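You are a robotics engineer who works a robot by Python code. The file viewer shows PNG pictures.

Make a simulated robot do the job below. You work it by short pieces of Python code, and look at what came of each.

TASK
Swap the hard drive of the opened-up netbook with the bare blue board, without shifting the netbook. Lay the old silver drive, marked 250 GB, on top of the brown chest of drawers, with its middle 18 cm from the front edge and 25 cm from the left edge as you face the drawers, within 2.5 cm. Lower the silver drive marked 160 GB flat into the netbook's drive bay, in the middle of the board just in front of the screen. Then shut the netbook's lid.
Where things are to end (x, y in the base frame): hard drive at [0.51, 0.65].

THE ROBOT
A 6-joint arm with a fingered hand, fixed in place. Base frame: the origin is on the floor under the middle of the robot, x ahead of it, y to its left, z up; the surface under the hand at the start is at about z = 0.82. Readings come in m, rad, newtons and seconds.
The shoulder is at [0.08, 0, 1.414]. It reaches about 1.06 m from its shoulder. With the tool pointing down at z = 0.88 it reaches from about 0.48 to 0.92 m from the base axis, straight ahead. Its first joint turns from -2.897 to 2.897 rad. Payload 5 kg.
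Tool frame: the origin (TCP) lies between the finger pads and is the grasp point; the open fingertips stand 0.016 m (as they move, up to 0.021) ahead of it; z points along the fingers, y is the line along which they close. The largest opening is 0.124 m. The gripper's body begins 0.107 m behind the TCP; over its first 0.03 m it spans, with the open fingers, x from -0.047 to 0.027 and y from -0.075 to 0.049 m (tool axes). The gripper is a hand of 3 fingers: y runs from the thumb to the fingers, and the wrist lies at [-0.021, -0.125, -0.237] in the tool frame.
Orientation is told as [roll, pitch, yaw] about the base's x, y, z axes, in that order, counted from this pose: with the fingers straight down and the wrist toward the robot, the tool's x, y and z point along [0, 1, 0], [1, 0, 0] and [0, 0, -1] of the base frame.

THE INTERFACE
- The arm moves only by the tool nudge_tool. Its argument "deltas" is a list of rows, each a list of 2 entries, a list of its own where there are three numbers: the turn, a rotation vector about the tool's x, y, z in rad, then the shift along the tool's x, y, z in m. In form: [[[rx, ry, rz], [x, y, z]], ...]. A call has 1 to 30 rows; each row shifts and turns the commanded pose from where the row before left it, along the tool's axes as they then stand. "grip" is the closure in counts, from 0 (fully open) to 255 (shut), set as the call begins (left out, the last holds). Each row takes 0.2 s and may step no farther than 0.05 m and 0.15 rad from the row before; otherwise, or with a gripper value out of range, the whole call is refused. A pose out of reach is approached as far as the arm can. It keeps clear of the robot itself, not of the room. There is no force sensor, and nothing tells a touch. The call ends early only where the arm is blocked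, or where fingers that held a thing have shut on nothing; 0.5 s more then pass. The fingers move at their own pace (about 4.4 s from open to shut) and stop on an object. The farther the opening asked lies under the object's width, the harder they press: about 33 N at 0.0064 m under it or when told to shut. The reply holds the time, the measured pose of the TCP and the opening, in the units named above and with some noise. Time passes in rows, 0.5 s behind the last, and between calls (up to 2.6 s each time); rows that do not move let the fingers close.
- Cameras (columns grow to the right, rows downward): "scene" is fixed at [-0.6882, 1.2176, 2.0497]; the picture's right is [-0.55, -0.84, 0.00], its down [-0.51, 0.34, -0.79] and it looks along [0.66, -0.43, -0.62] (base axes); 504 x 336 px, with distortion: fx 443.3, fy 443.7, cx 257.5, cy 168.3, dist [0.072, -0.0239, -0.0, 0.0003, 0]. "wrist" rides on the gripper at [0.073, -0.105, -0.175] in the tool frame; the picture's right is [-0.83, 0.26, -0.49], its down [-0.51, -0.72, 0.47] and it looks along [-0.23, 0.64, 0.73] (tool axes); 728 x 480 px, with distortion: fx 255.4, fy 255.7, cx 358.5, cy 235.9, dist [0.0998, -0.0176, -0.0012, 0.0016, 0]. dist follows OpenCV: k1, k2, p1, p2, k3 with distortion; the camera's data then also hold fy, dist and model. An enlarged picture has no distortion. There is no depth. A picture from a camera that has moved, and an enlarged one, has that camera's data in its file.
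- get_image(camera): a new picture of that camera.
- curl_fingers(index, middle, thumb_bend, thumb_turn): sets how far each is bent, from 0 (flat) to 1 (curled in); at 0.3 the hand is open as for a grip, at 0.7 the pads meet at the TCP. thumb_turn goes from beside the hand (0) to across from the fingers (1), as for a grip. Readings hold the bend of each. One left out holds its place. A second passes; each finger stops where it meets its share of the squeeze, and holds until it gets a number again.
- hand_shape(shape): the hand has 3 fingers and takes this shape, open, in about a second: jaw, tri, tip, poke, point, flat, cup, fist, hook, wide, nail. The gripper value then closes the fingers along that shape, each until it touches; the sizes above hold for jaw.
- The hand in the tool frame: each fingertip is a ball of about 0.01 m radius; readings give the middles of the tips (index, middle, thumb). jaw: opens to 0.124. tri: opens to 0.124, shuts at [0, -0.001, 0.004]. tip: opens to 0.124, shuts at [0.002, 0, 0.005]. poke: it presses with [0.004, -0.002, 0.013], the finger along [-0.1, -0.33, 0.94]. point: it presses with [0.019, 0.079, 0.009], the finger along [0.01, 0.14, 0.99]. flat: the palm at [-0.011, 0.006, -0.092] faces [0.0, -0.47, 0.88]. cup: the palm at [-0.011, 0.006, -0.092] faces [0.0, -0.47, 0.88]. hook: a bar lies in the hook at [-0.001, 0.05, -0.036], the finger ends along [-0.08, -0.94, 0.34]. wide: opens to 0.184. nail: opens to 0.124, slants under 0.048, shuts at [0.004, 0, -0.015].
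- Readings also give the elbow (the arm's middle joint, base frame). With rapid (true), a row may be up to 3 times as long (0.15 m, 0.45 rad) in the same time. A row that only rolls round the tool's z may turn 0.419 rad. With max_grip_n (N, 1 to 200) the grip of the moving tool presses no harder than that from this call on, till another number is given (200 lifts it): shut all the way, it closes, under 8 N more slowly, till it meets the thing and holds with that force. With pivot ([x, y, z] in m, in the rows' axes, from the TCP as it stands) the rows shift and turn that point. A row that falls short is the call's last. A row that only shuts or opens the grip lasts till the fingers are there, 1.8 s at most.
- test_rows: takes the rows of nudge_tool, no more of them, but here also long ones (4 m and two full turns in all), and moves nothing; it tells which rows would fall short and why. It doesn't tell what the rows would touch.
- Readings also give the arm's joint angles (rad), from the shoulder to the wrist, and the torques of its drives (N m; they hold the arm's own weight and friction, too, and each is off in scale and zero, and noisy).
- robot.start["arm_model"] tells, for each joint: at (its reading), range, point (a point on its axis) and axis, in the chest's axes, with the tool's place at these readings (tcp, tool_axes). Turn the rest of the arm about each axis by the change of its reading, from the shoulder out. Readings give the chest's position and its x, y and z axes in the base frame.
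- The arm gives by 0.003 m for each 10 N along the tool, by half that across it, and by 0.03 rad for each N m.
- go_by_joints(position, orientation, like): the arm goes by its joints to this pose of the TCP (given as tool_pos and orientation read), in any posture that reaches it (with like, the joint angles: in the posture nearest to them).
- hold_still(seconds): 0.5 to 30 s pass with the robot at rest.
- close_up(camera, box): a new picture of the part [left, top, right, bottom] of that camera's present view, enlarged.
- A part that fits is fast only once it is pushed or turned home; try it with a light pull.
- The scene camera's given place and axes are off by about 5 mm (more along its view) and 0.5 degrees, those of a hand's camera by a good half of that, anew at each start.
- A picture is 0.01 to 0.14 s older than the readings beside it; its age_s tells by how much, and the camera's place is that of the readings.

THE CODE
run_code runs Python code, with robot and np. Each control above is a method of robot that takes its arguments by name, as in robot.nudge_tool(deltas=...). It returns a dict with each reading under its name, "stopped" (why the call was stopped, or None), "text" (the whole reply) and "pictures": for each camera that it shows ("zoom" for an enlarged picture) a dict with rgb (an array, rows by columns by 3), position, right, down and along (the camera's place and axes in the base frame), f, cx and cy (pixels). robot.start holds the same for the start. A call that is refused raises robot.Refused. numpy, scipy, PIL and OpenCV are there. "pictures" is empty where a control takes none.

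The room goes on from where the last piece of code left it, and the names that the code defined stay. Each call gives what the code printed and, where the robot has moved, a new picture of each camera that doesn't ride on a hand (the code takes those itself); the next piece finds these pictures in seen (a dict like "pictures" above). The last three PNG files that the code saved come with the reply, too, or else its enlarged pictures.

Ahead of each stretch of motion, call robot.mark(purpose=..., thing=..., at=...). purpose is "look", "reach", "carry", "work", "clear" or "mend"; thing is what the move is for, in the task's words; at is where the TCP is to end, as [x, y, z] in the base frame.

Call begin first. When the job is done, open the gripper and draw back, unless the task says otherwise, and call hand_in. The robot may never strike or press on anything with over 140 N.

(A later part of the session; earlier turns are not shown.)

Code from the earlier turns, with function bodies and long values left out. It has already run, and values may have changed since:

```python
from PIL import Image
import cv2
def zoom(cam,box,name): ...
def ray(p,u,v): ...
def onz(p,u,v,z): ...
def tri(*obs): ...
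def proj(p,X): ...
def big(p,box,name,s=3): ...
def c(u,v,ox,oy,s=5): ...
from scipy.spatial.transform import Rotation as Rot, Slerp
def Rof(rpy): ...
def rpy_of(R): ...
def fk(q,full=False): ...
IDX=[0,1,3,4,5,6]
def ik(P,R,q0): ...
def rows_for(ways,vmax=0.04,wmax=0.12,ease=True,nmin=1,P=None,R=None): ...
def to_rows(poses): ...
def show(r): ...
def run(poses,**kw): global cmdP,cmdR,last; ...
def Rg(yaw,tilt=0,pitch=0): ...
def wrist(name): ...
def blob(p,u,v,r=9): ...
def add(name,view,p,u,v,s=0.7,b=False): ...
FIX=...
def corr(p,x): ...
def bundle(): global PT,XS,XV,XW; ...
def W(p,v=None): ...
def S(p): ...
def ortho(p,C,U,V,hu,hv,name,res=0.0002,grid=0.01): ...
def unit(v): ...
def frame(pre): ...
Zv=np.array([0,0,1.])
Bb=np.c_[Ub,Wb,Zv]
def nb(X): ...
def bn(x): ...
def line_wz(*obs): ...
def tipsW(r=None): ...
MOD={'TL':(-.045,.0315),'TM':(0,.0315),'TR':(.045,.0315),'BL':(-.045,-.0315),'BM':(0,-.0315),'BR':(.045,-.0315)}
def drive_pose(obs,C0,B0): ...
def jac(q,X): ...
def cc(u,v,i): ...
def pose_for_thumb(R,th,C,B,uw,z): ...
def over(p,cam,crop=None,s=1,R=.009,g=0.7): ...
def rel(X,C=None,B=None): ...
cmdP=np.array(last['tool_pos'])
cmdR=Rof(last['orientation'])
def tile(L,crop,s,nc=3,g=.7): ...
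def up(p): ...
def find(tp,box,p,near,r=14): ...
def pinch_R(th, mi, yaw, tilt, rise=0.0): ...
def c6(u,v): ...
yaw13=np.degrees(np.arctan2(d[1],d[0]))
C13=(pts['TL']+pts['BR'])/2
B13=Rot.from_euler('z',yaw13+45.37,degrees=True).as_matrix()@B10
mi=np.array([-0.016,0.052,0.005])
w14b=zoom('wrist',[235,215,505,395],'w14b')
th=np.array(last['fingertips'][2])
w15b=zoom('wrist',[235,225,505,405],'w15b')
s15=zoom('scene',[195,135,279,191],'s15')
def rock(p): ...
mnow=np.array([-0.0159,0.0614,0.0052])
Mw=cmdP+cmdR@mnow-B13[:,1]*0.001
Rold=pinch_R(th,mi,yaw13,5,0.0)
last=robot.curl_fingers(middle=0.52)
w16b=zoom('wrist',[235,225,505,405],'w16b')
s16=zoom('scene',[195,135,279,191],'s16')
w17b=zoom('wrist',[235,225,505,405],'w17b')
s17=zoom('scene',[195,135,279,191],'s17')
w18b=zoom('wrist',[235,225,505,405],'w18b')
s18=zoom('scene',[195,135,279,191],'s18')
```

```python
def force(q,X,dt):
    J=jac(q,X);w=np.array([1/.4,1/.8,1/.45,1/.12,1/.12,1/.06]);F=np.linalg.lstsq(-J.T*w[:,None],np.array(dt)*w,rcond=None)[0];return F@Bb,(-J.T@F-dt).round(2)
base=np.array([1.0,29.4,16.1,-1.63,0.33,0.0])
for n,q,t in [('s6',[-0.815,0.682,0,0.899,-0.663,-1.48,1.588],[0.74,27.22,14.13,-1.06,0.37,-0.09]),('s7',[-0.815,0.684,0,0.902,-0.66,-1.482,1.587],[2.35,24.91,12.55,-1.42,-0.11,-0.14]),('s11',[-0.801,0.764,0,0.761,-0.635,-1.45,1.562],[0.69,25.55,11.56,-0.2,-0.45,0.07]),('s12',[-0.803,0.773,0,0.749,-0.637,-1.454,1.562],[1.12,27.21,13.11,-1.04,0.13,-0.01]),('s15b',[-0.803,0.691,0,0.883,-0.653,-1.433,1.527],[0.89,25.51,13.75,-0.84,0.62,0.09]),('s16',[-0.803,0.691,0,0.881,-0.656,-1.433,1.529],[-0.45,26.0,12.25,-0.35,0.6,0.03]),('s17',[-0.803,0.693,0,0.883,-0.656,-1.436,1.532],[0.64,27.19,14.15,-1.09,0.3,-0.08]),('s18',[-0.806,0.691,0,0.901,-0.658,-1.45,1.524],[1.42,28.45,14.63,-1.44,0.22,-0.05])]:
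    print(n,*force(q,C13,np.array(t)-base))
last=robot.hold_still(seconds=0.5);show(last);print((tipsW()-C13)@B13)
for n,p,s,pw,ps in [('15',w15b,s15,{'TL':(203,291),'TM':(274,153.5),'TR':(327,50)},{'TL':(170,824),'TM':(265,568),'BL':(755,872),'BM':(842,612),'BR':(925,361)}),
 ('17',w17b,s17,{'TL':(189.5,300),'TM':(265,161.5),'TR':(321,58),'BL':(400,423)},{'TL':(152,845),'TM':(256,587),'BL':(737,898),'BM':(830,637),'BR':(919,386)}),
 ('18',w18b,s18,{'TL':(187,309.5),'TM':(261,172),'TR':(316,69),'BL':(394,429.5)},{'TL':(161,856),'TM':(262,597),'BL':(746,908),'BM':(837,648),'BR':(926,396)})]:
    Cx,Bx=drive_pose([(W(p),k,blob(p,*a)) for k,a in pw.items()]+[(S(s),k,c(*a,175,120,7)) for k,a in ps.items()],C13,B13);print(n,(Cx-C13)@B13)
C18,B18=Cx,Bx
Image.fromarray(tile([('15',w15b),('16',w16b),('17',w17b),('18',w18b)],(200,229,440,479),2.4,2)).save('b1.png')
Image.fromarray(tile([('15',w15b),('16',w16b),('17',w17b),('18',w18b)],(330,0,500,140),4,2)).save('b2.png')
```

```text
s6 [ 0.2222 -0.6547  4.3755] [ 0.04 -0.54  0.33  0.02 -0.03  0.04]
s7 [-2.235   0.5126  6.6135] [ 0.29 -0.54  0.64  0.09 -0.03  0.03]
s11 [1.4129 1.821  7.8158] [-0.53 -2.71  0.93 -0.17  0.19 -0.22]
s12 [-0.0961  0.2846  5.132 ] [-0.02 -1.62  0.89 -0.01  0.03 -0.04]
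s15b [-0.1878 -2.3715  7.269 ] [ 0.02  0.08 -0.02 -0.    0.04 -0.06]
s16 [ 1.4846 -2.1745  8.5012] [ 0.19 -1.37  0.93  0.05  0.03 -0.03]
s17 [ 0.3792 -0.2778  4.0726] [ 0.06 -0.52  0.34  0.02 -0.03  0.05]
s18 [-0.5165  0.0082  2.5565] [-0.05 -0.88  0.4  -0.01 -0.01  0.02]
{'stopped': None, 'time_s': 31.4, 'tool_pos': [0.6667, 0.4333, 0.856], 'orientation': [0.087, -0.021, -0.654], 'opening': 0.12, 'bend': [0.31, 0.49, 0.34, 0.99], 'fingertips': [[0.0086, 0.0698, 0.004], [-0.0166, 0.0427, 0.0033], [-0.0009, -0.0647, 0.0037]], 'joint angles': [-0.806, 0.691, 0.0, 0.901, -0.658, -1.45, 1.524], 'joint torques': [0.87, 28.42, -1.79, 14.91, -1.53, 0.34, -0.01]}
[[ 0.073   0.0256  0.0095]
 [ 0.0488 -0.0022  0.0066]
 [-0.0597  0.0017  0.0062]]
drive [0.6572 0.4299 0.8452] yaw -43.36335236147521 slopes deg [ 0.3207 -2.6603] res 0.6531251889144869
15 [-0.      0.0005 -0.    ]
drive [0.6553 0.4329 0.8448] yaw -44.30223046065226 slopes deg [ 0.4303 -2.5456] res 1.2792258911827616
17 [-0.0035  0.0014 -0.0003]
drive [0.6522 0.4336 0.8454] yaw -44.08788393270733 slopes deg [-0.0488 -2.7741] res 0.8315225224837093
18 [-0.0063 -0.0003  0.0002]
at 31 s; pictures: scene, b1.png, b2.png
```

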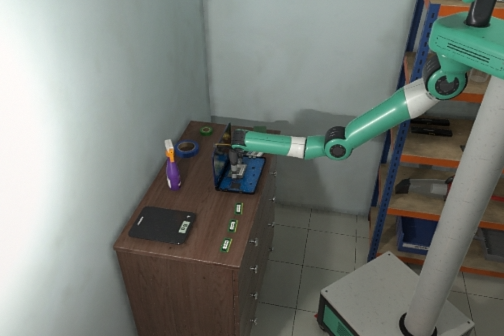

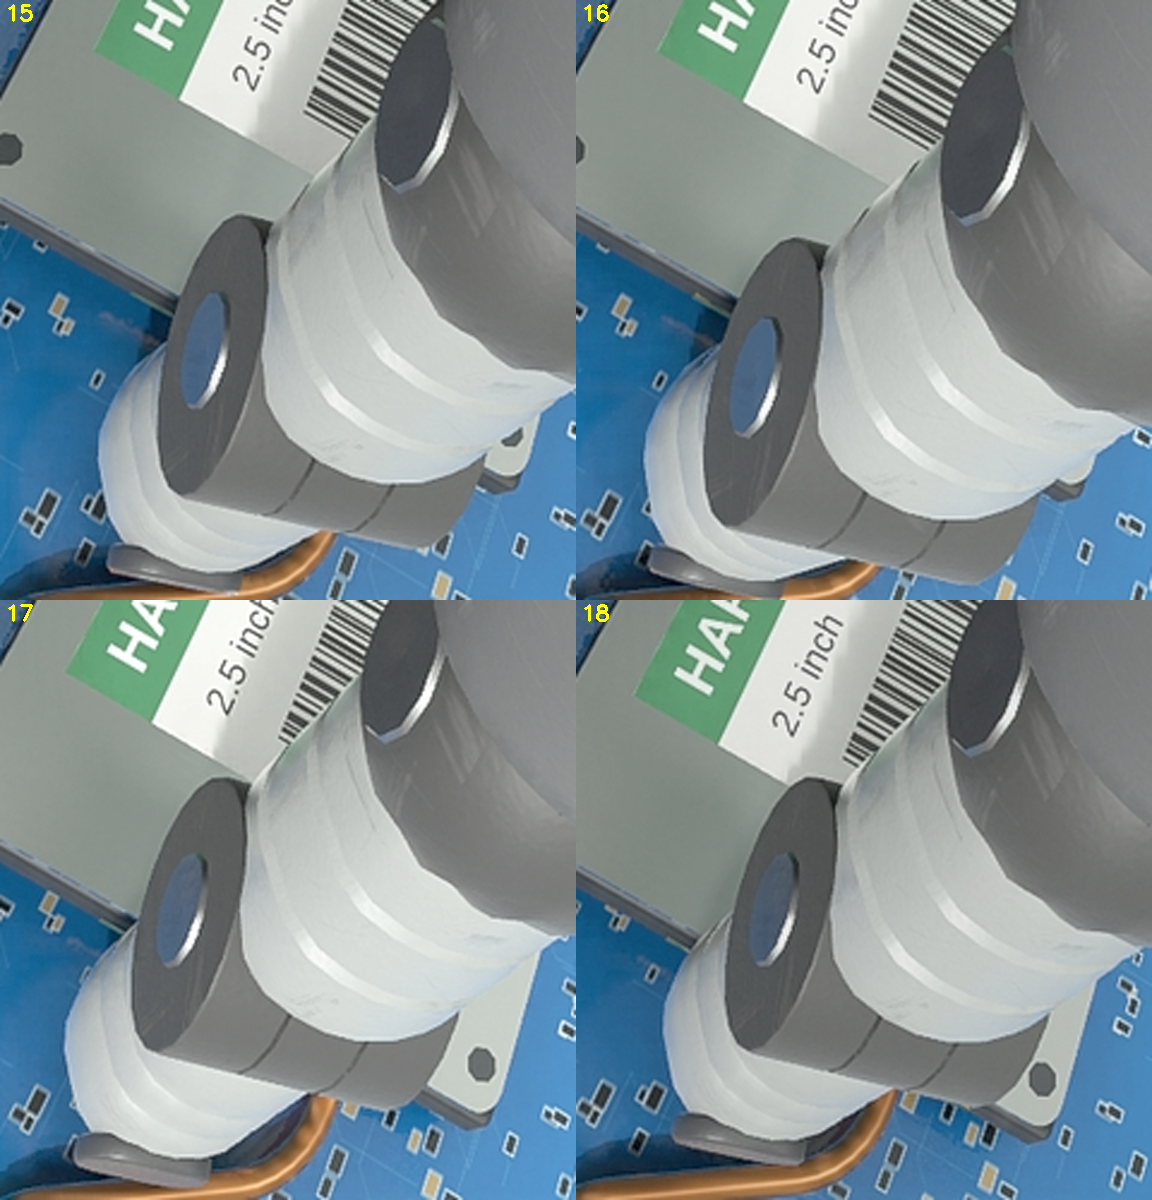

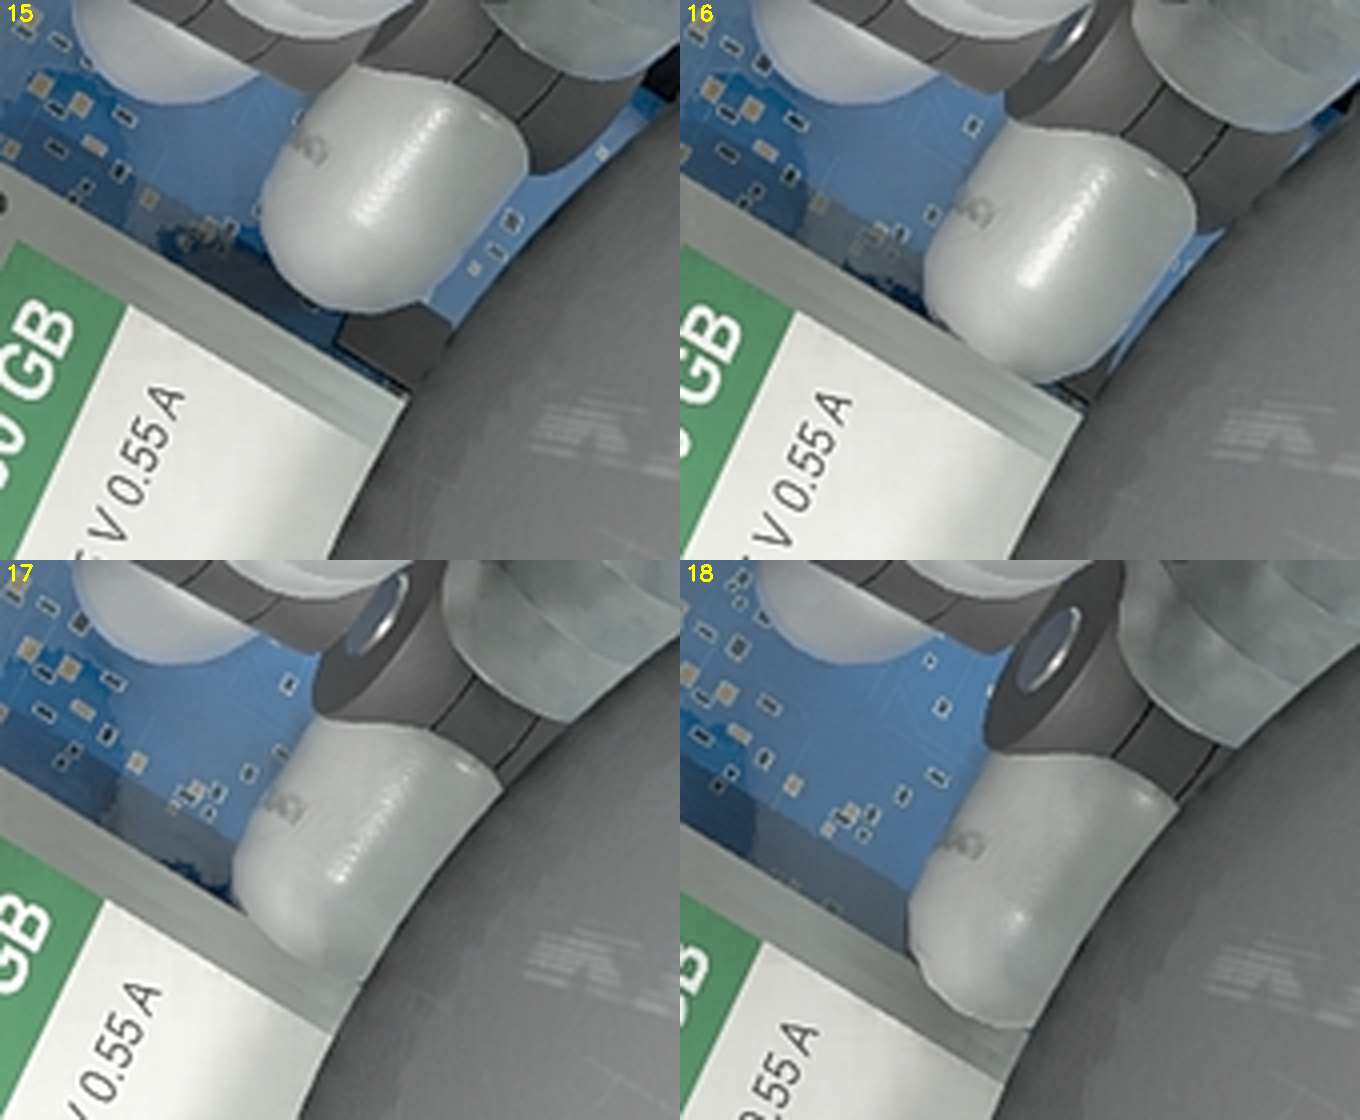

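```python
thJ=np.array([0.0,-0.0585,0.0037]);miJ=np.array([-0.016,0.058,0.005])
yaw18=-44.1
for t in (60,66,70):
    Rs=pinch_R(thJ,miJ,yaw18,t,-0.0015)
    Pm=C18+B18@[0,0,0.0]-Rs@((thJ+miJ)/2)
    q,e=ik(Pm,Rs,last['joint angles']);print(t,q.round(2),e,[nb(p).round(3) for p in fk(q,True)[2][3:]])
    for pt in ([-.047,-.075,-.137],[-.047,-.075,-.107],[-.037,.03,-.09],[-.022,-.045,-.07],[-.03,.075,-.045]): print('   ',pt,((Pm+Rs@np.array(pt)-C13)@B13+[0,0,.0107]).round(4))
Rs=pinch_R(thJ,miJ,yaw18,66,-0.0015)
print(robot.test_rows(deltas=to_rows([(C18+Zv*.008-Rs@((thJ+miJ)/2),Rs)]))['text'])
for y in (-44,-30,-20):
    R_=pinch_R(thJ,miJ,y,66);print(y,*ik(np.array([.51,.65,.832])-R_@((thJ+miJ)/2),R_,q))
sx=zoom('scene',[200,110,320,190],'sx')
```

```text
60 [-0.83  0.21  0.    1.27 -1.17 -0.74  2.48] 1.3906289802035902e-12 [array([-0.104, -0.591,  1.016]), array([-0.11 , -0.477,  0.965]), array([-0.125, -0.229,  0.941]), array([-0.084, -0.177,  0.918])]
    [-0.047, -0.075, -0.137] [-0.077  -0.1471  0.0345]
    [-0.047, -0.075, -0.107] [-0.0767 -0.1205  0.0206]
    [-0.037, 0.03, -0.09] [ 0.0265 -0.0958  0.0325]
    [-0.022, -0.045, -0.07] [-0.0496 -0.0748  0.0285]
    [-0.03, 0.075, -0.045] [ 0.0707 -0.0506  0.0225]
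66 [-0.83  0.2   0.    1.21 -1.36 -0.69  2.73] 9.56428476202418e-13 [array([-0.104, -0.594,  1.015]), array([-0.11 , -0.484,  0.957]), array([-0.125, -0.237,  0.917]), array([-0.084, -0.183,  0.899])]
    [-0.047, -0.075, -0.137] [-0.0773 -0.1486  0.019 ]
    [-0.047, -0.075, -0.107] [-0.077  -0.1207  0.0079]
    [-0.037, 0.03, -0.09] [ 0.0263 -0.0976  0.0225]
    [-0.022, -0.045, -0.07] [-0.0498 -0.0761  0.0206]
    [-0.03, 0.075, -0.045] [ 0.0706 -0.0517  0.0172]
70 [-0.83  0.2   0.    1.16 -1.5  -0.68  2.91] 1.181437902704918e-09 [array([-0.104, -0.593,  1.016]), array([-0.11 , -0.486,  0.952]), array([-0.125, -0.242,  0.901]), array([-0.084, -0.187,  0.887])]
    [-0.047, -0.075, -0.137] [-0.0775 -0.1487  0.0087]
    [-0.047, -0.075, -0.107] [-0.0772 -0.1201 -0.0005]
    [-0.037, 0.03, -0.09] [ 0.0261 -0.0982  0.0157]
    [-0.022, -0.045, -0.07] [-0.0499 -0.0765  0.0153]
    [-0.03, 0.075, -0.045] [ 0.0705 -0.0521  0.0136]
every row is in reach
fingertips at the last pose, as now bent (base frame): [[0.708, 0.393, 0.876], [0.683, 0.402, 0.851], [0.605, 0.479, 0.852]]
-44 [-1.2569  0.5649  0.      0.656  -1.4339 -1.0533  3.002 ] 0.017998722236773963
-30 [-1.1872  0.4482  0.      0.7971 -1.5401 -0.7824  2.9876] 4.278673113487035e-09
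-20 [-1.113   0.3679  0.      0.9248 -1.5452 -0.5462  2.9004] 2.1115549294362954e-14
sx (332, 504, 3) {'position': array([-0.6882,  1.2176,  2.0497]), 'right': array([-0.5494, -0.8355,  0.    ]), 'down': array([-0.5141,  0.338 , -0.7883]), 'along': array([ 0.6587, -0.4331, -0.6152]), 'f': np.float64(1841.4), 'cx': np.float64(241.7), 'cy': np.float64(241.5), 'age_s': np.float64(0.097)}
at 31 s; pictures: scene, sx.png
```

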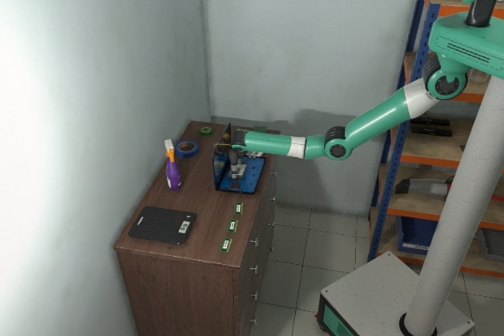

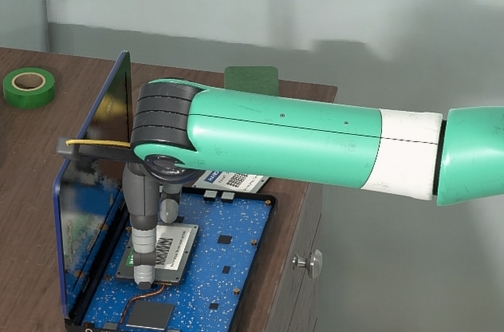

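```python
robot.mark(purpose='mend',thing='old silver drive marked 250 GB',at=[0.657,0.429,0.854])
th40=np.array([0.0,-0.0628,0.004]);mi40=np.array([-0.016,0.0618,0.005]);mid40=(th40+mi40)/2
def rows_pivot(ways,piv,**kw):
    ps=rows_for(ways,P=cmdP+cmdR@piv,R=cmdR,**kw);return [(p-r@piv,r) for p,r in ps]
Rs=pinch_R(thJ,miJ,yaw18,60,-0.001)
M0=cmdP+cmdR@mid40
Rm=Slerp([0,1],Rot.from_matrix([cmdR,Rs]))(0.12).as_matrix()
run(rows_pivot([(M0+Zv*0.007,Rm),(C18+Zv*0.013,Rs)],mid40,wmax=0.12),grip=36,max_grip_n=15)
print((tipsW()-C18)@B18)
w19=wrist('w19')
w19b=zoom('wrist',[235,215,505,425],'w19b')
s19=zoom('scene',[205,140,289,196],'s19')
```

```text
{'stopped': None, 'time_s': 34.4, 'tool_pos': [0.6544, 0.4348, 0.8678], 'orientation': [1.041, -0.114, -0.713], 'opening': 0.1059, 'bend': [0.36, 0.36, 0.36, 0.98], 'fingertips': [[0.0092, 0.0635, 0.0052], [-0.0161, 0.0631, 0.0032], [0.0004, -0.0634, 0.004]], 'joint angles': [-0.827, 0.204, 0.0, 1.309, -1.131, -0.757, 2.421], 'joint torques': [1.68, 19.32, -2.16, 18.08, -1.53, 0.78, -0.23]}
err [0.0026 0.0007 0.0003] [-0.001   0.0023 -0.0025]
[[ 0.0626  0.0134  0.0357]
 [ 0.0654  0.      0.0143]
 [-0.0622  0.0019  0.0136]]
w19b (479, 728, 3) {'position': array([0.4851, 0.4268, 1.0072]), 'right': array([-0.315 , -0.844 , -0.4341]), 'down': array([-0.3868,  0.5318, -0.7534]), 'along': array([ 0.8666, -0.0693, -0.494 ]), 'f': np.float64(606.1), 'cx': np.float64(339.2), 'cy': np.float64(49.3), 'age_s': np.float64(0.077)}
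s19 (332, 504, 3) {'position': array([-0.6882,  1.2176,  2.0497]), 'right': array([-0.5494, -0.8355,  0.    ]), 'down': array([-0.5141,  0.338 , -0.7883]), 'along': array([ 0.6587, -0.4331, -0.6152]), 'f': np.float64(2630.5), 'cx': np.float64(314.1), 'cy': np.float64(167.4), 'age_s': np.float64(0.093)}
at 34 s; pictures: scene, w19.png, w19b.png, s19.png
```

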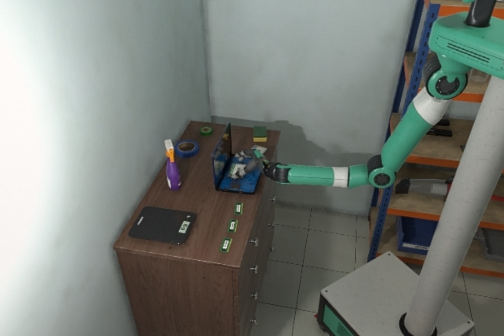

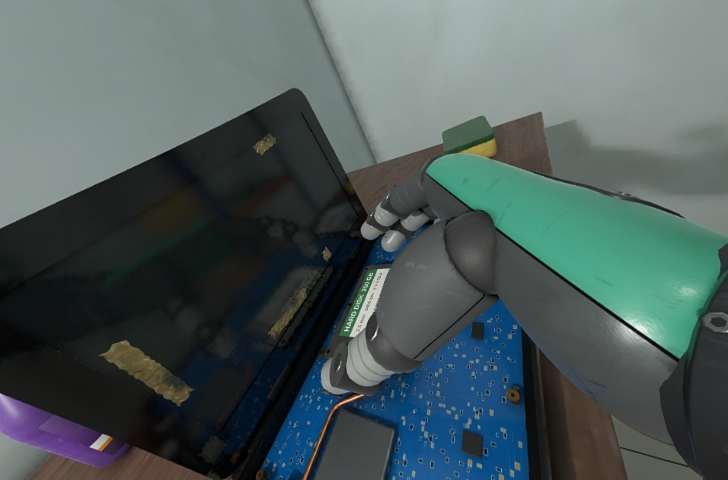

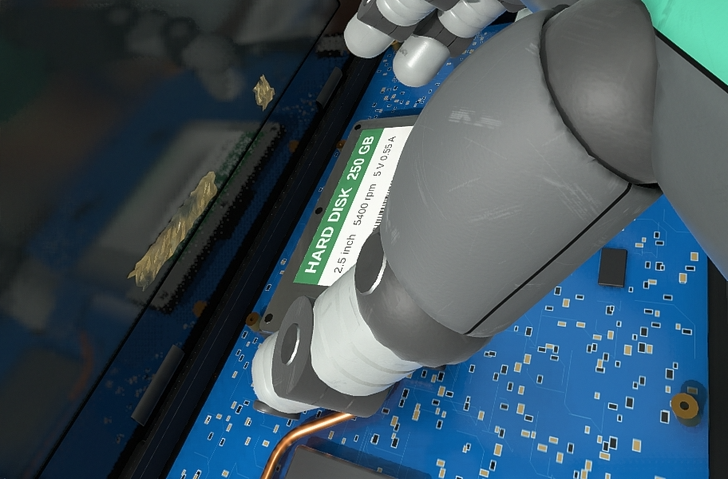

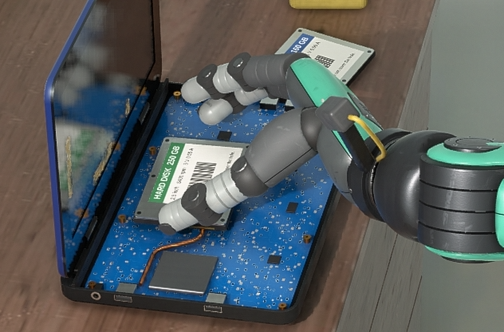

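```python
for n in ['k0','k1','k2','k3','k5','k6','cFR']: print(n,proj(W(w19b),PT[n])[0],proj(W(w19),PT[n])[0])
w19c=zoom('wrist',[480,80,600,160],'w19c');print(proj(W(w19c),PT['cFR']))
w19d=zoom('wrist',[280,330,400,410],'w19d');print(proj(W(w19d),PT['k1']))
Image.fromarray(over(w19d,W,s=1)).save('w19d.png')
Image.fromarray(over(s19,S,(110,50,330,260),5)).save('b3.png')
```

```text
k0 [110.8179 578.0231] [255.6589 474.8433]
k1 [244.6201 318.9018] [317.9497 351.816 ]
k2 [335.1877 144.5024] [356.8159 276.1388]
k3 [388.2865  42.0816] [379.2067 232.8497]
k5 [678.2152 130.677 ] [506.1421 271.2475]
k6 [671.2677 403.2798] [506.6811 393.5682]
cFR [ 736.1713 -224.7675] [535.9613 113.222 ]
w19c (479, 728, 3) {'position': array([0.4851, 0.4268, 1.0072]), 'right': array([-0.315 , -0.844 , -0.4341]), 'down': array([-0.3868,  0.5318, -0.7534]), 'along': array([ 0.8666, -0.0693, -0.494 ]), 'f': np.float64(1574.9), 'cx': np.float64(-683.1), 'cy': np.float64(911.8), 'age_s': np.float64(0.077)}
[[348.3966 199.6586]]
w19d (479, 728, 3) {'position': array([0.4851, 0.4268, 1.0072]), 'right': array([-0.315 , -0.844 , -0.4341]), 'down': array([-0.3868,  0.5318, -0.7534]), 'along': array([ 0.8666, -0.0693, -0.494 ]), 'f': np.float64(1577.7), 'cx': np.float64(475.9), 'cy': np.float64(-563.1), 'age_s': np.float64(0.077)}
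[[229.705 138.683]]
at 34 s; pictures: w19c.png, w19d.png, b3.png
```

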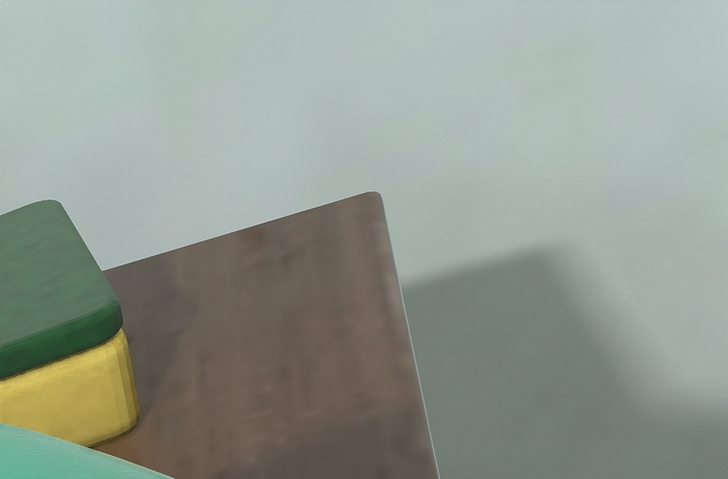

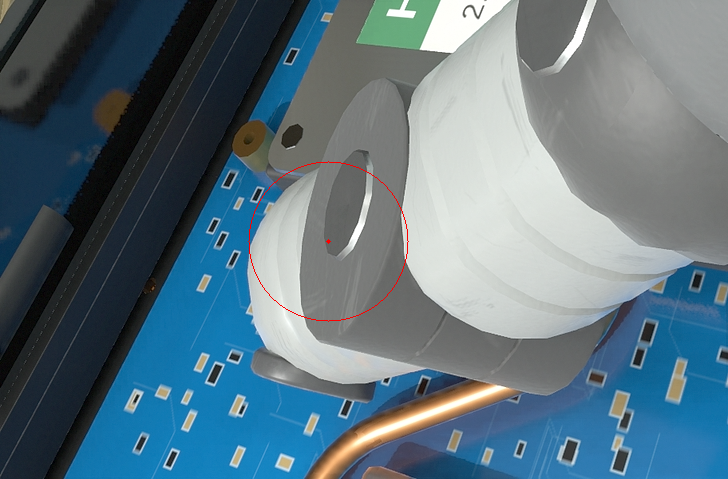

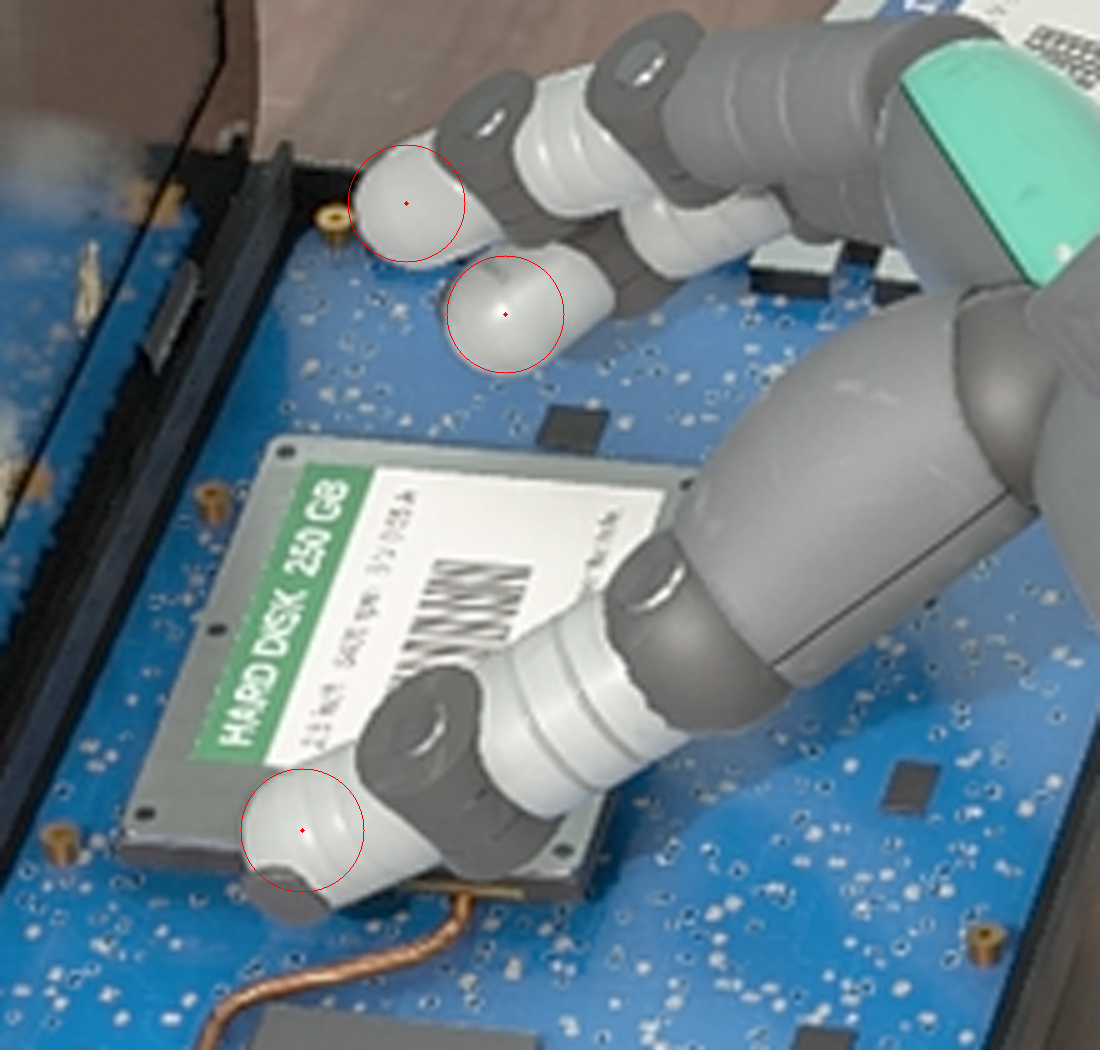

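```python
PT_old=dict(PT);XW_old=XW.copy();XS_old=XS.copy()
add('k1',19,w19d,250,138.5,1.5);add('k6',19,w19b,685,405,1);add('cFR',19,w19c,379,191,5)
add('k1',14,w14b,138,320.5);add('k2',14,w14b,273.5,107)
tw=tipsW()
FIX+=[(tw[0],'s',s19,*c(410,205,110,50),1),(tw[1],'s',s19,*c(503,315,110,50),1)]
bundle()
print({n:((PT[n]-PT_old[n])@Bb).round(4) for n in ['k1','k2','k6','nTM']})
obs=[(S(s19),k,c(*a,110,50)) for k,a in {'TL':(145,814),'TM':(217,630),'TR':(286,452),'BL':(564,850),'BR':(688,484)}.items()]+[(W(w19b,19),k,a) for k,a in {'TL':(269,318),'TM':(319,211),'TR':(357,126)}.items()]
C19,B19=drive_pose(obs,C18,B18);print((tipsW()-C19)@B19)
```

```text
cost 19.296304210514375 206 XW [-0.0027 -0.0005 -0.0011 -0.0021  0.0005  0.0047] XS [ 0.0039  0.0046 -0.0053 -0.0001 -0.0062  0.0081]
{0: array([ 0.0004,  0.0003, -0.001 ,  0.0007, -0.0001, -0.0001]), 1: array([-0.0006,  0.0001,  0.0004, -0.0001,  0.0003, -0.0001]), 2: array([ 0.0005, -0.0002,  0.0006, -0.0006, -0.0018,  0.    ]), 14: array([-0.0003,  0.0004, -0.0002,  0.0013,  0.0004, -0.    ]), 19: array([-0.0002, -0.0008, -0.0001, -0.0007,  0.    ,  0.0002])}
cBR [1.1733 0.4014 0.8219] [0.0041 0.0019 0.0024]
cFR [0.8357 0.0655 0.822 ] [0.0031 0.0029 0.0024]
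k0 [0.5996 0.5495 0.8348] [0.0013 0.0011 0.0011]
k1 [0.654  0.4937 0.8349] [0.0012 0.001  0.0011]
k2 [0.7132 0.4328 0.8348] [0.0012 0.0009 0.0011]
k3 [0.7641 0.3804 0.8348] [0.0011 0.0009 0.0011]
k4 [0.6642 0.2831 0.8409] [0.0012 0.0009 0.0011]
k5 [0.6133 0.3354 0.8409] [0.0012 0.0009 0.0011]
k6 [0.5539 0.3962 0.8409] [0.0013 0.001  0.0011]
nBM [0.7145 0.2562 0.8289] [0.0012 0.0009 0.0011]
nBR [0.7365 0.2171 0.8289] [0.0012 0.0009 0.0011]
nTL [0.7472 0.3262 0.8289] [0.0012 0.0009 0.0011]
nTM [0.7693 0.2871 0.8289] [0.0012 0.0009 0.0011]
nTR [0.7913 0.248  0.8289] [0.0012 0.0008 0.0011]
oBL [0.606  0.4359 0.845 ] [0.0012 0.001  0.0011]
oBM [0.6388 0.4051 0.8449] [0.0012 0.0009 0.0011]
oBR [0.6716 0.3744 0.8448] [0.0012 0.0009 0.0011]
oTL [0.649  0.4818 0.8419] [0.0012 0.001  0.0011]
oTM [0.6819 0.451  0.8418] [0.0012 0.0009 0.0011]
oTR [0.7146 0.4202 0.8418] [0.0012 0.0009 0.0011]
{'k1': array([ 0.0034,  0.0007, -0.0026]), 'k2': array([ 0.0032,  0.0006, -0.0026]), 'k6': array([ 0.0032,  0.0008, -0.0025]), 'nTM': array([ 0.003 ,  0.0006, -0.0024])}
drive [0.6541 0.4313 0.8434] yaw -44.004421120250115 slopes deg [ 0.2277 -2.7562] res 0.8258024301148765
[[ 0.0598  0.0135  0.0374]
 [ 0.0625  0.0001  0.0159]
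 [-0.0651  0.0022  0.0159]]
at 34 s; pictures: none, as the robot has not moved
```

```python
ft=np.array(last['fingertips']);thn,min_=ft[2],ft[1]
Rs=pinch_R(thJ,miJ,-44.0,60,-0.0018)
def at_thumb(R,u,w,h,C=None,B=None): return (C19+B19@[u,w,h]-R@thn,R)
run(rows_for([at_thumb(Rs,-.0625,-.0005,.012),at_thumb(Rs,-.062,-.0005,.004),at_thumb(Rs,-.0535,-.0005,.0025)],vmax=0.005))
print((tipsW()-C19)@B19);T0=np.array(last['joint torques'])[IDX]
run(rows_for([at_thumb(Rs,-.0545,-.0005,-.0002)],vmax=0.002,ease=False))
print((tipsW()-C19)@B19);print(force(last['joint angles'],C19,np.array(last['joint torques'])[IDX]-T0))
s20=zoom('scene',[205,140,289,196],'s20');w20b=zoom('wrist',[235,200,535,420],'w20b')
Image.fromarray(over(s20,S,(110,70,330,280),5)).save('b3.png')
```

```text
{'stopped': None, 'time_s': 36.2, 'tool_pos': [0.662, 0.4241, 0.8537], 'orientation': [1.04, -0.11, -0.711], 'opening': 0.1055, 'bend': [0.36, 0.36, 0.36, 0.98], 'fingertips': [[0.0092, 0.0635, 0.0052], [-0.0161, 0.0631, 0.0032], [0.0013, -0.0642, 0.0032]], 'joint angles': [-0.801, 0.208, 0.0, 1.272, -1.152, -0.717, 2.452], 'joint torques': [1.33, 19.16, -1.97, 16.68, -1.72, 0.18, -0.19]}
err [ 0.0013 -0.0004 -0.0005] [-0.0039  0.0011 -0.0024]
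[[ 0.0727  0.0119  0.0229]
 [ 0.0753 -0.0015  0.0015]
 [-0.0532 -0.      0.003 ]]
{'stopped': None, 'time_s': 36.9, 'tool_pos': [0.6626, 0.4243, 0.8543], 'orientation': [1.047, -0.1, -0.709], 'opening': 0.1047, 'bend': [0.36, 0.36, 0.37, 0.98], 'fingertips': [[0.0092, 0.0635, 0.0052], [-0.0161, 0.0631, 0.0032], [0.0015, -0.064, 0.0033]], 'joint angles': [-0.799, 0.206, 0.0, 1.271, -1.147, -0.71, 2.456], 'joint torques': [1.44, 16.47, -1.89, 15.04, -1.29, 0.48, -0.59]}
err [ 0.0027 -0.0008  0.0028] [0.0079 0.0042 0.0004]
[[ 0.0731  0.0126  0.0229]
 [ 0.0755 -0.0007  0.0014]
 [-0.0528  0.0005  0.0044]]
(array([ 0.0903, -3.9125,  5.3169]), array([-0.53,  1.15, -0.8 ,  0.11, -0.19,  0.21]))
s20 (332, 504, 3) {'position': array([-0.6882,  1.2176,  2.0497]), 'right': array([-0.5494, -0.8355,  0.    ]), 'down': array([-0.5141,  0.338 , -0.7883]), 'along': array([ 0.6587, -0.4331, -0.6152]), 'f': np.float64(2630.5), 'cx': np.float64(314.1), 'cy': np.float64(167.4), 'age_s': np.float64(0.082)}
w20b (479, 728, 3) {'position': array([0.4947, 0.4164, 0.994 ]), 'right': array([-0.3157, -0.8394, -0.4424]), 'down': array([-0.3931,  0.54  , -0.7442]), 'along': array([ 0.8635, -0.0611, -0.5006]), 'f': np.float64(576.7), 'cx': np.float64(309.8), 'cy': np.float64(80.6), 'age_s': np.float64(0.065)}
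at 37 s; pictures: scene, s20.png, w20b.png, b3.png
```

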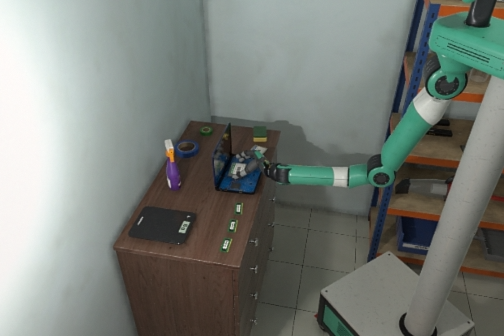

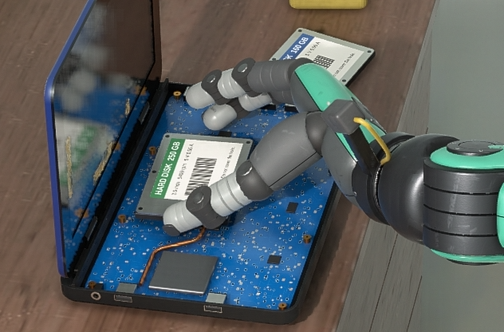

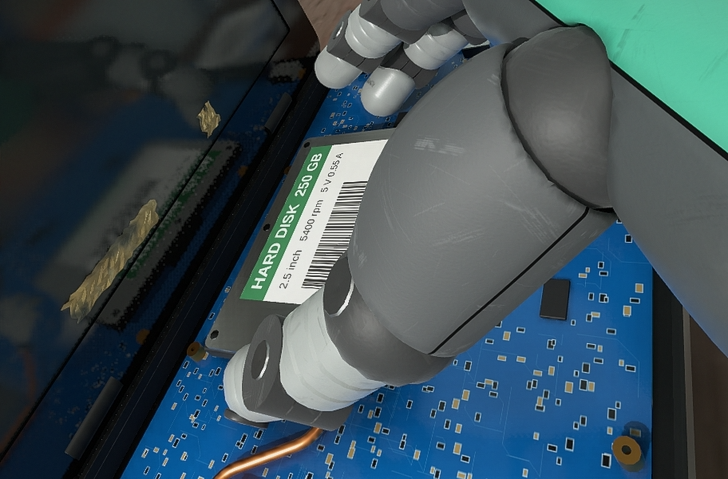

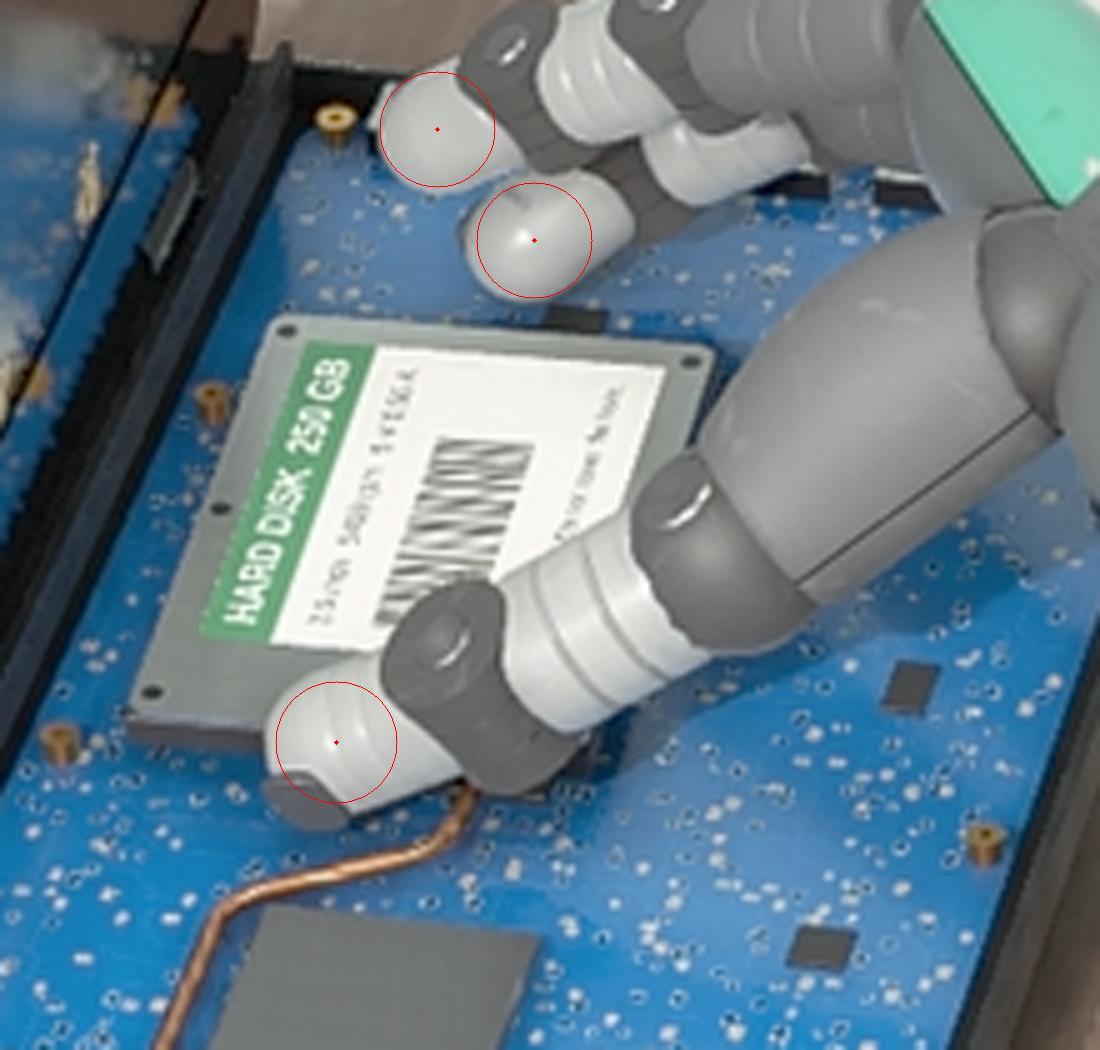

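```python
Rs=pinch_R(thJ,miJ,-44.0,60,-0.0042)
run([at_thumb(Rs,-.0558,-.001,.0018)]*2)
print((tipsW()-C19)@B19);print(force(last['joint angles'],C19,np.array(last['joint torques'])[IDX]-T0))
run([(cmdP,cmdR)],grip=78,max_grip_n=14)
print((tipsW()-C19)@B19);print(force(last['joint angles'],C19,np.array(last['joint torques'])[IDX]-T0))
s21=zoom('scene',[205,140,289,196],'s21');w21b=zoom('wrist',[235,200,535,420],'w21b')
Image.fromarray(over(s21,S,(110,70,330,280),5)).save('b3.png')
```

```text
{'stopped': None, 'time_s': 37.7, 'tool_pos': [0.6603, 0.4252, 0.8538], 'orientation': [1.046, -0.085, -0.713], 'opening': 0.1077, 'bend': [0.36, 0.36, 0.35, 0.98], 'fingertips': [[0.0092, 0.0635, 0.0052], [-0.0161, 0.0631, 0.0032], [0.0017, -0.0637, 0.0037]], 'joint angles': [-0.798, 0.202, 0.0, 1.279, -1.126, -0.712, 2.447], 'joint torques': [0.79, 16.24, -1.92, 14.87, -1.18, 0.5, -0.62]}
err [ 0.0015 -0.0004  0.0016] [ 0.0028  0.0015 -0.0038]
[[ 0.071   0.0115  0.0214]
 [ 0.0731 -0.0018 -0.0001]
 [-0.0549  0.0003  0.0049]]
(array([ 1.03  , -3.0357,  5.3518]), array([-0.47,  0.87, -0.81,  0.09, -0.16,  0.21]))
{'stopped': None, 'time_s': 39.0, 'tool_pos': [0.6602, 0.425, 0.8538], 'orientation': [1.047, -0.085, -0.706], 'opening': 0.0787, 'bend': [0.49, 0.4, 0.44, 0.98], 'fingertips': [[0.0079, 0.0421, 0.0039], [-0.0163, 0.057, 0.0049], [0.0045, -0.0461, 0.0055]], 'joint angles': [-0.798, 0.202, 0.0, 1.281, -1.124, -0.71, 2.445], 'joint torques': [0.52, 17.32, -2.18, 14.45, -1.4, 0.49, -0.46]}
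err [ 0.0014 -0.0006  0.0016] [0.0035 0.0009 0.0033]
[[ 0.0498  0.0087  0.0191]
 [ 0.0671 -0.0005 -0.0016]
 [-0.0376  0.0035  0.008 ]]
(array([ 0.8462, -3.1822,  4.5578]), array([-0.08,  0.43,  0.1 ,  0.21, -0.1 ,  0.1 ]))
s21 (332, 504, 3) {'position': array([-0.6882,  1.2176,  2.0497]), 'right': array([-0.5494, -0.8355,  0.    ]), 'down': array([-0.5141,  0.338 , -0.7883]), 'along': array([ 0.6587, -0.4331, -0.6152]), 'f': np.float64(2630.5), 'cx': np.float64(314.1), 'cy': np.float64(167.4), 'age_s': np.float64(0.086)}
w21b (479, 728, 3) {'position': array([0.4951, 0.4144, 0.996 ]), 'right': array([-0.3201, -0.8357, -0.4462]), 'down': array([-0.4027,  0.5463, -0.7344]), 'along': array([ 0.8576, -0.0555, -0.5115]), 'f': np.float64(576.7), 'cx': np.float64(309.8), 'cy': np.float64(80.6), 'age_s': np.float64(0.069)}
at 39 s; pictures: scene, s21.png, w21b.png, b3.png
```

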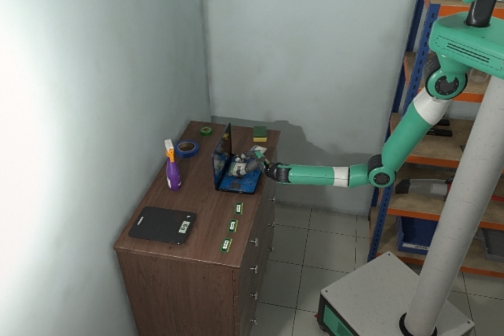

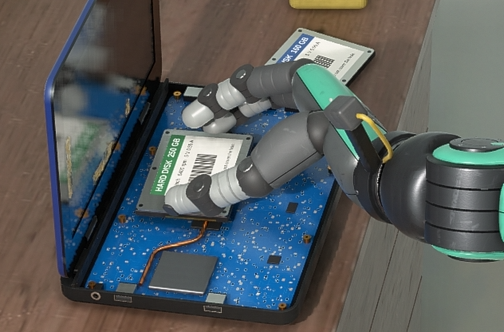

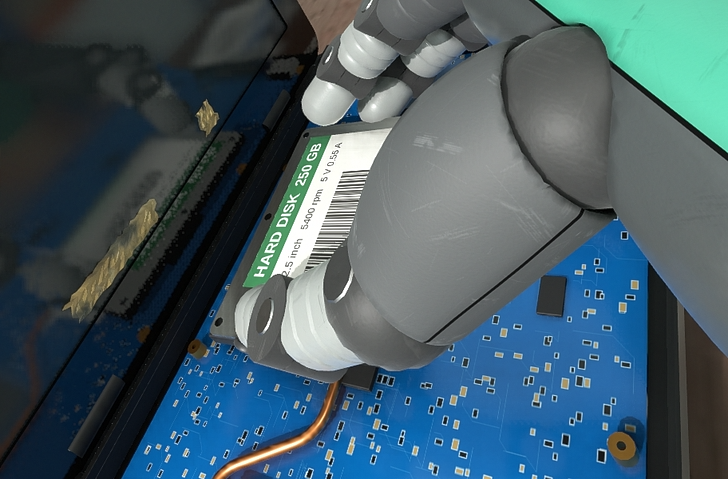

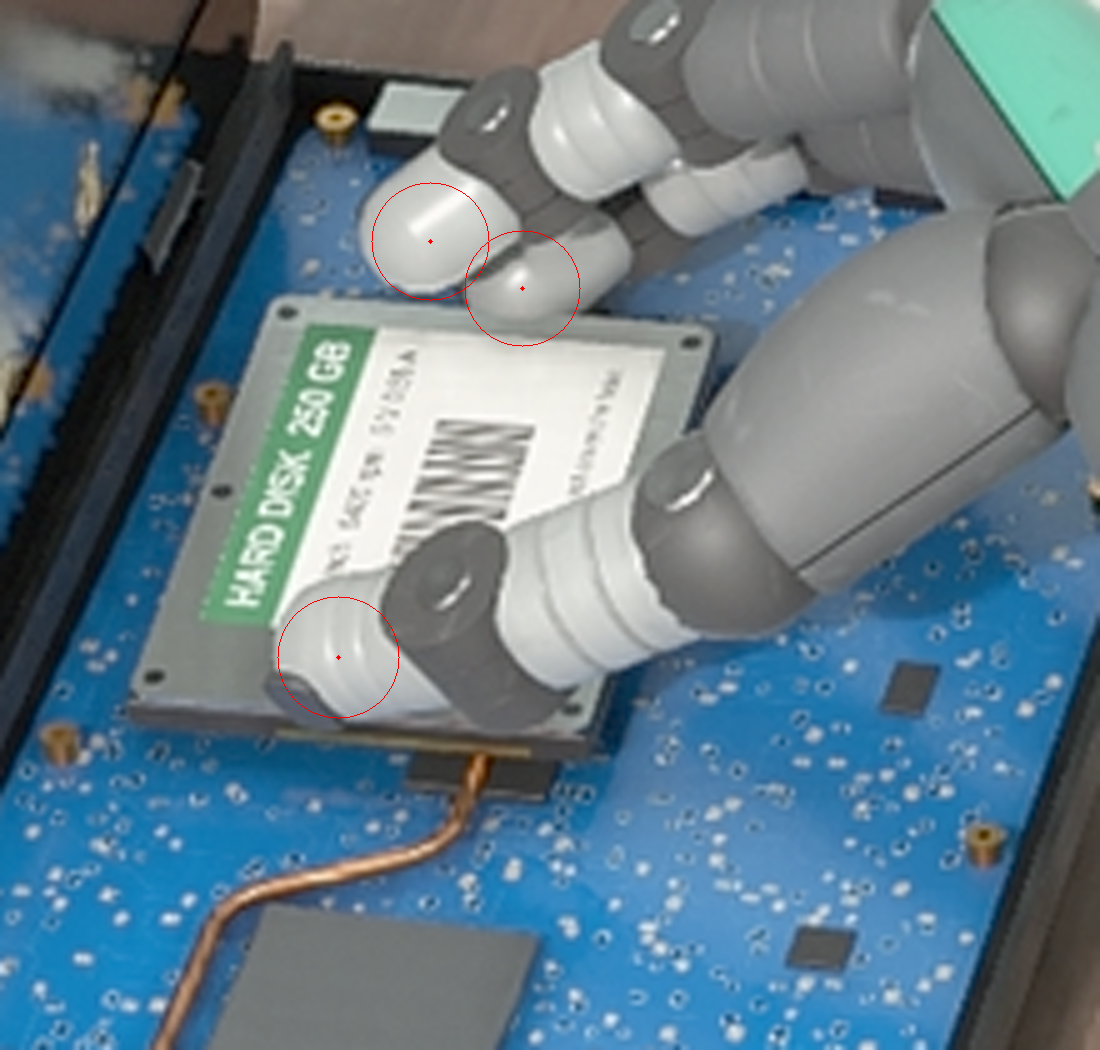

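```python
def g(p,crop,s,gm=.7): return cv2.resize((255*(p['rgb'][crop[1]:crop[3],crop[0]:crop[2]]/255.)**gm).astype(np.uint8),None,fx=s,fy=s,interpolation=cv2.INTER_CUBIC)
Image.fromarray(np.hstack([g(w20b,(180,260,400,479),3.5),g(w21b,(180,260,400,479),3.5)])).save('b1.png')
Image.fromarray(np.hstack([g(s20,(140,170,240,250),7.5,.8),g(s21,(140,170,240,250),7.5,.8)])).save('b2.png')
for n,s,ps in [('20',s20,{'TL':(152,692),'TM':(220,508),'TR':(286,331),'BR':(691,361)}),('21',s21,{'TL':(154,676),'TM':(222,491),'TR':(288,313),'BR':(692,342),'BL':(571,709)})]:
    print(n,{k:((onz(S(s),*c(*a,110,70),(C19+B19@np.r_[MOD[k],0])[2])-C19)@B19-np.r_[MOD[k],0]).round(4)[:2] for k,a in ps.items()})
```

```text
20 {'TL': array([0.0055, 0.0003]), 'TM': array([0.0051, 0.0007]), 'TR': array([0.0046, 0.0009]), 'BR': array([0.0053, 0.001 ])}
21 {'TL': array([0.0092, 0.0009]), 'TM': array([0.0092, 0.0013]), 'TR': array([0.0091, 0.0017]), 'BR': array([0.01  , 0.0018]), 'BL': array([0.0098, 0.0011])}
at 39 s; pictures: b1.png, b2.png
```

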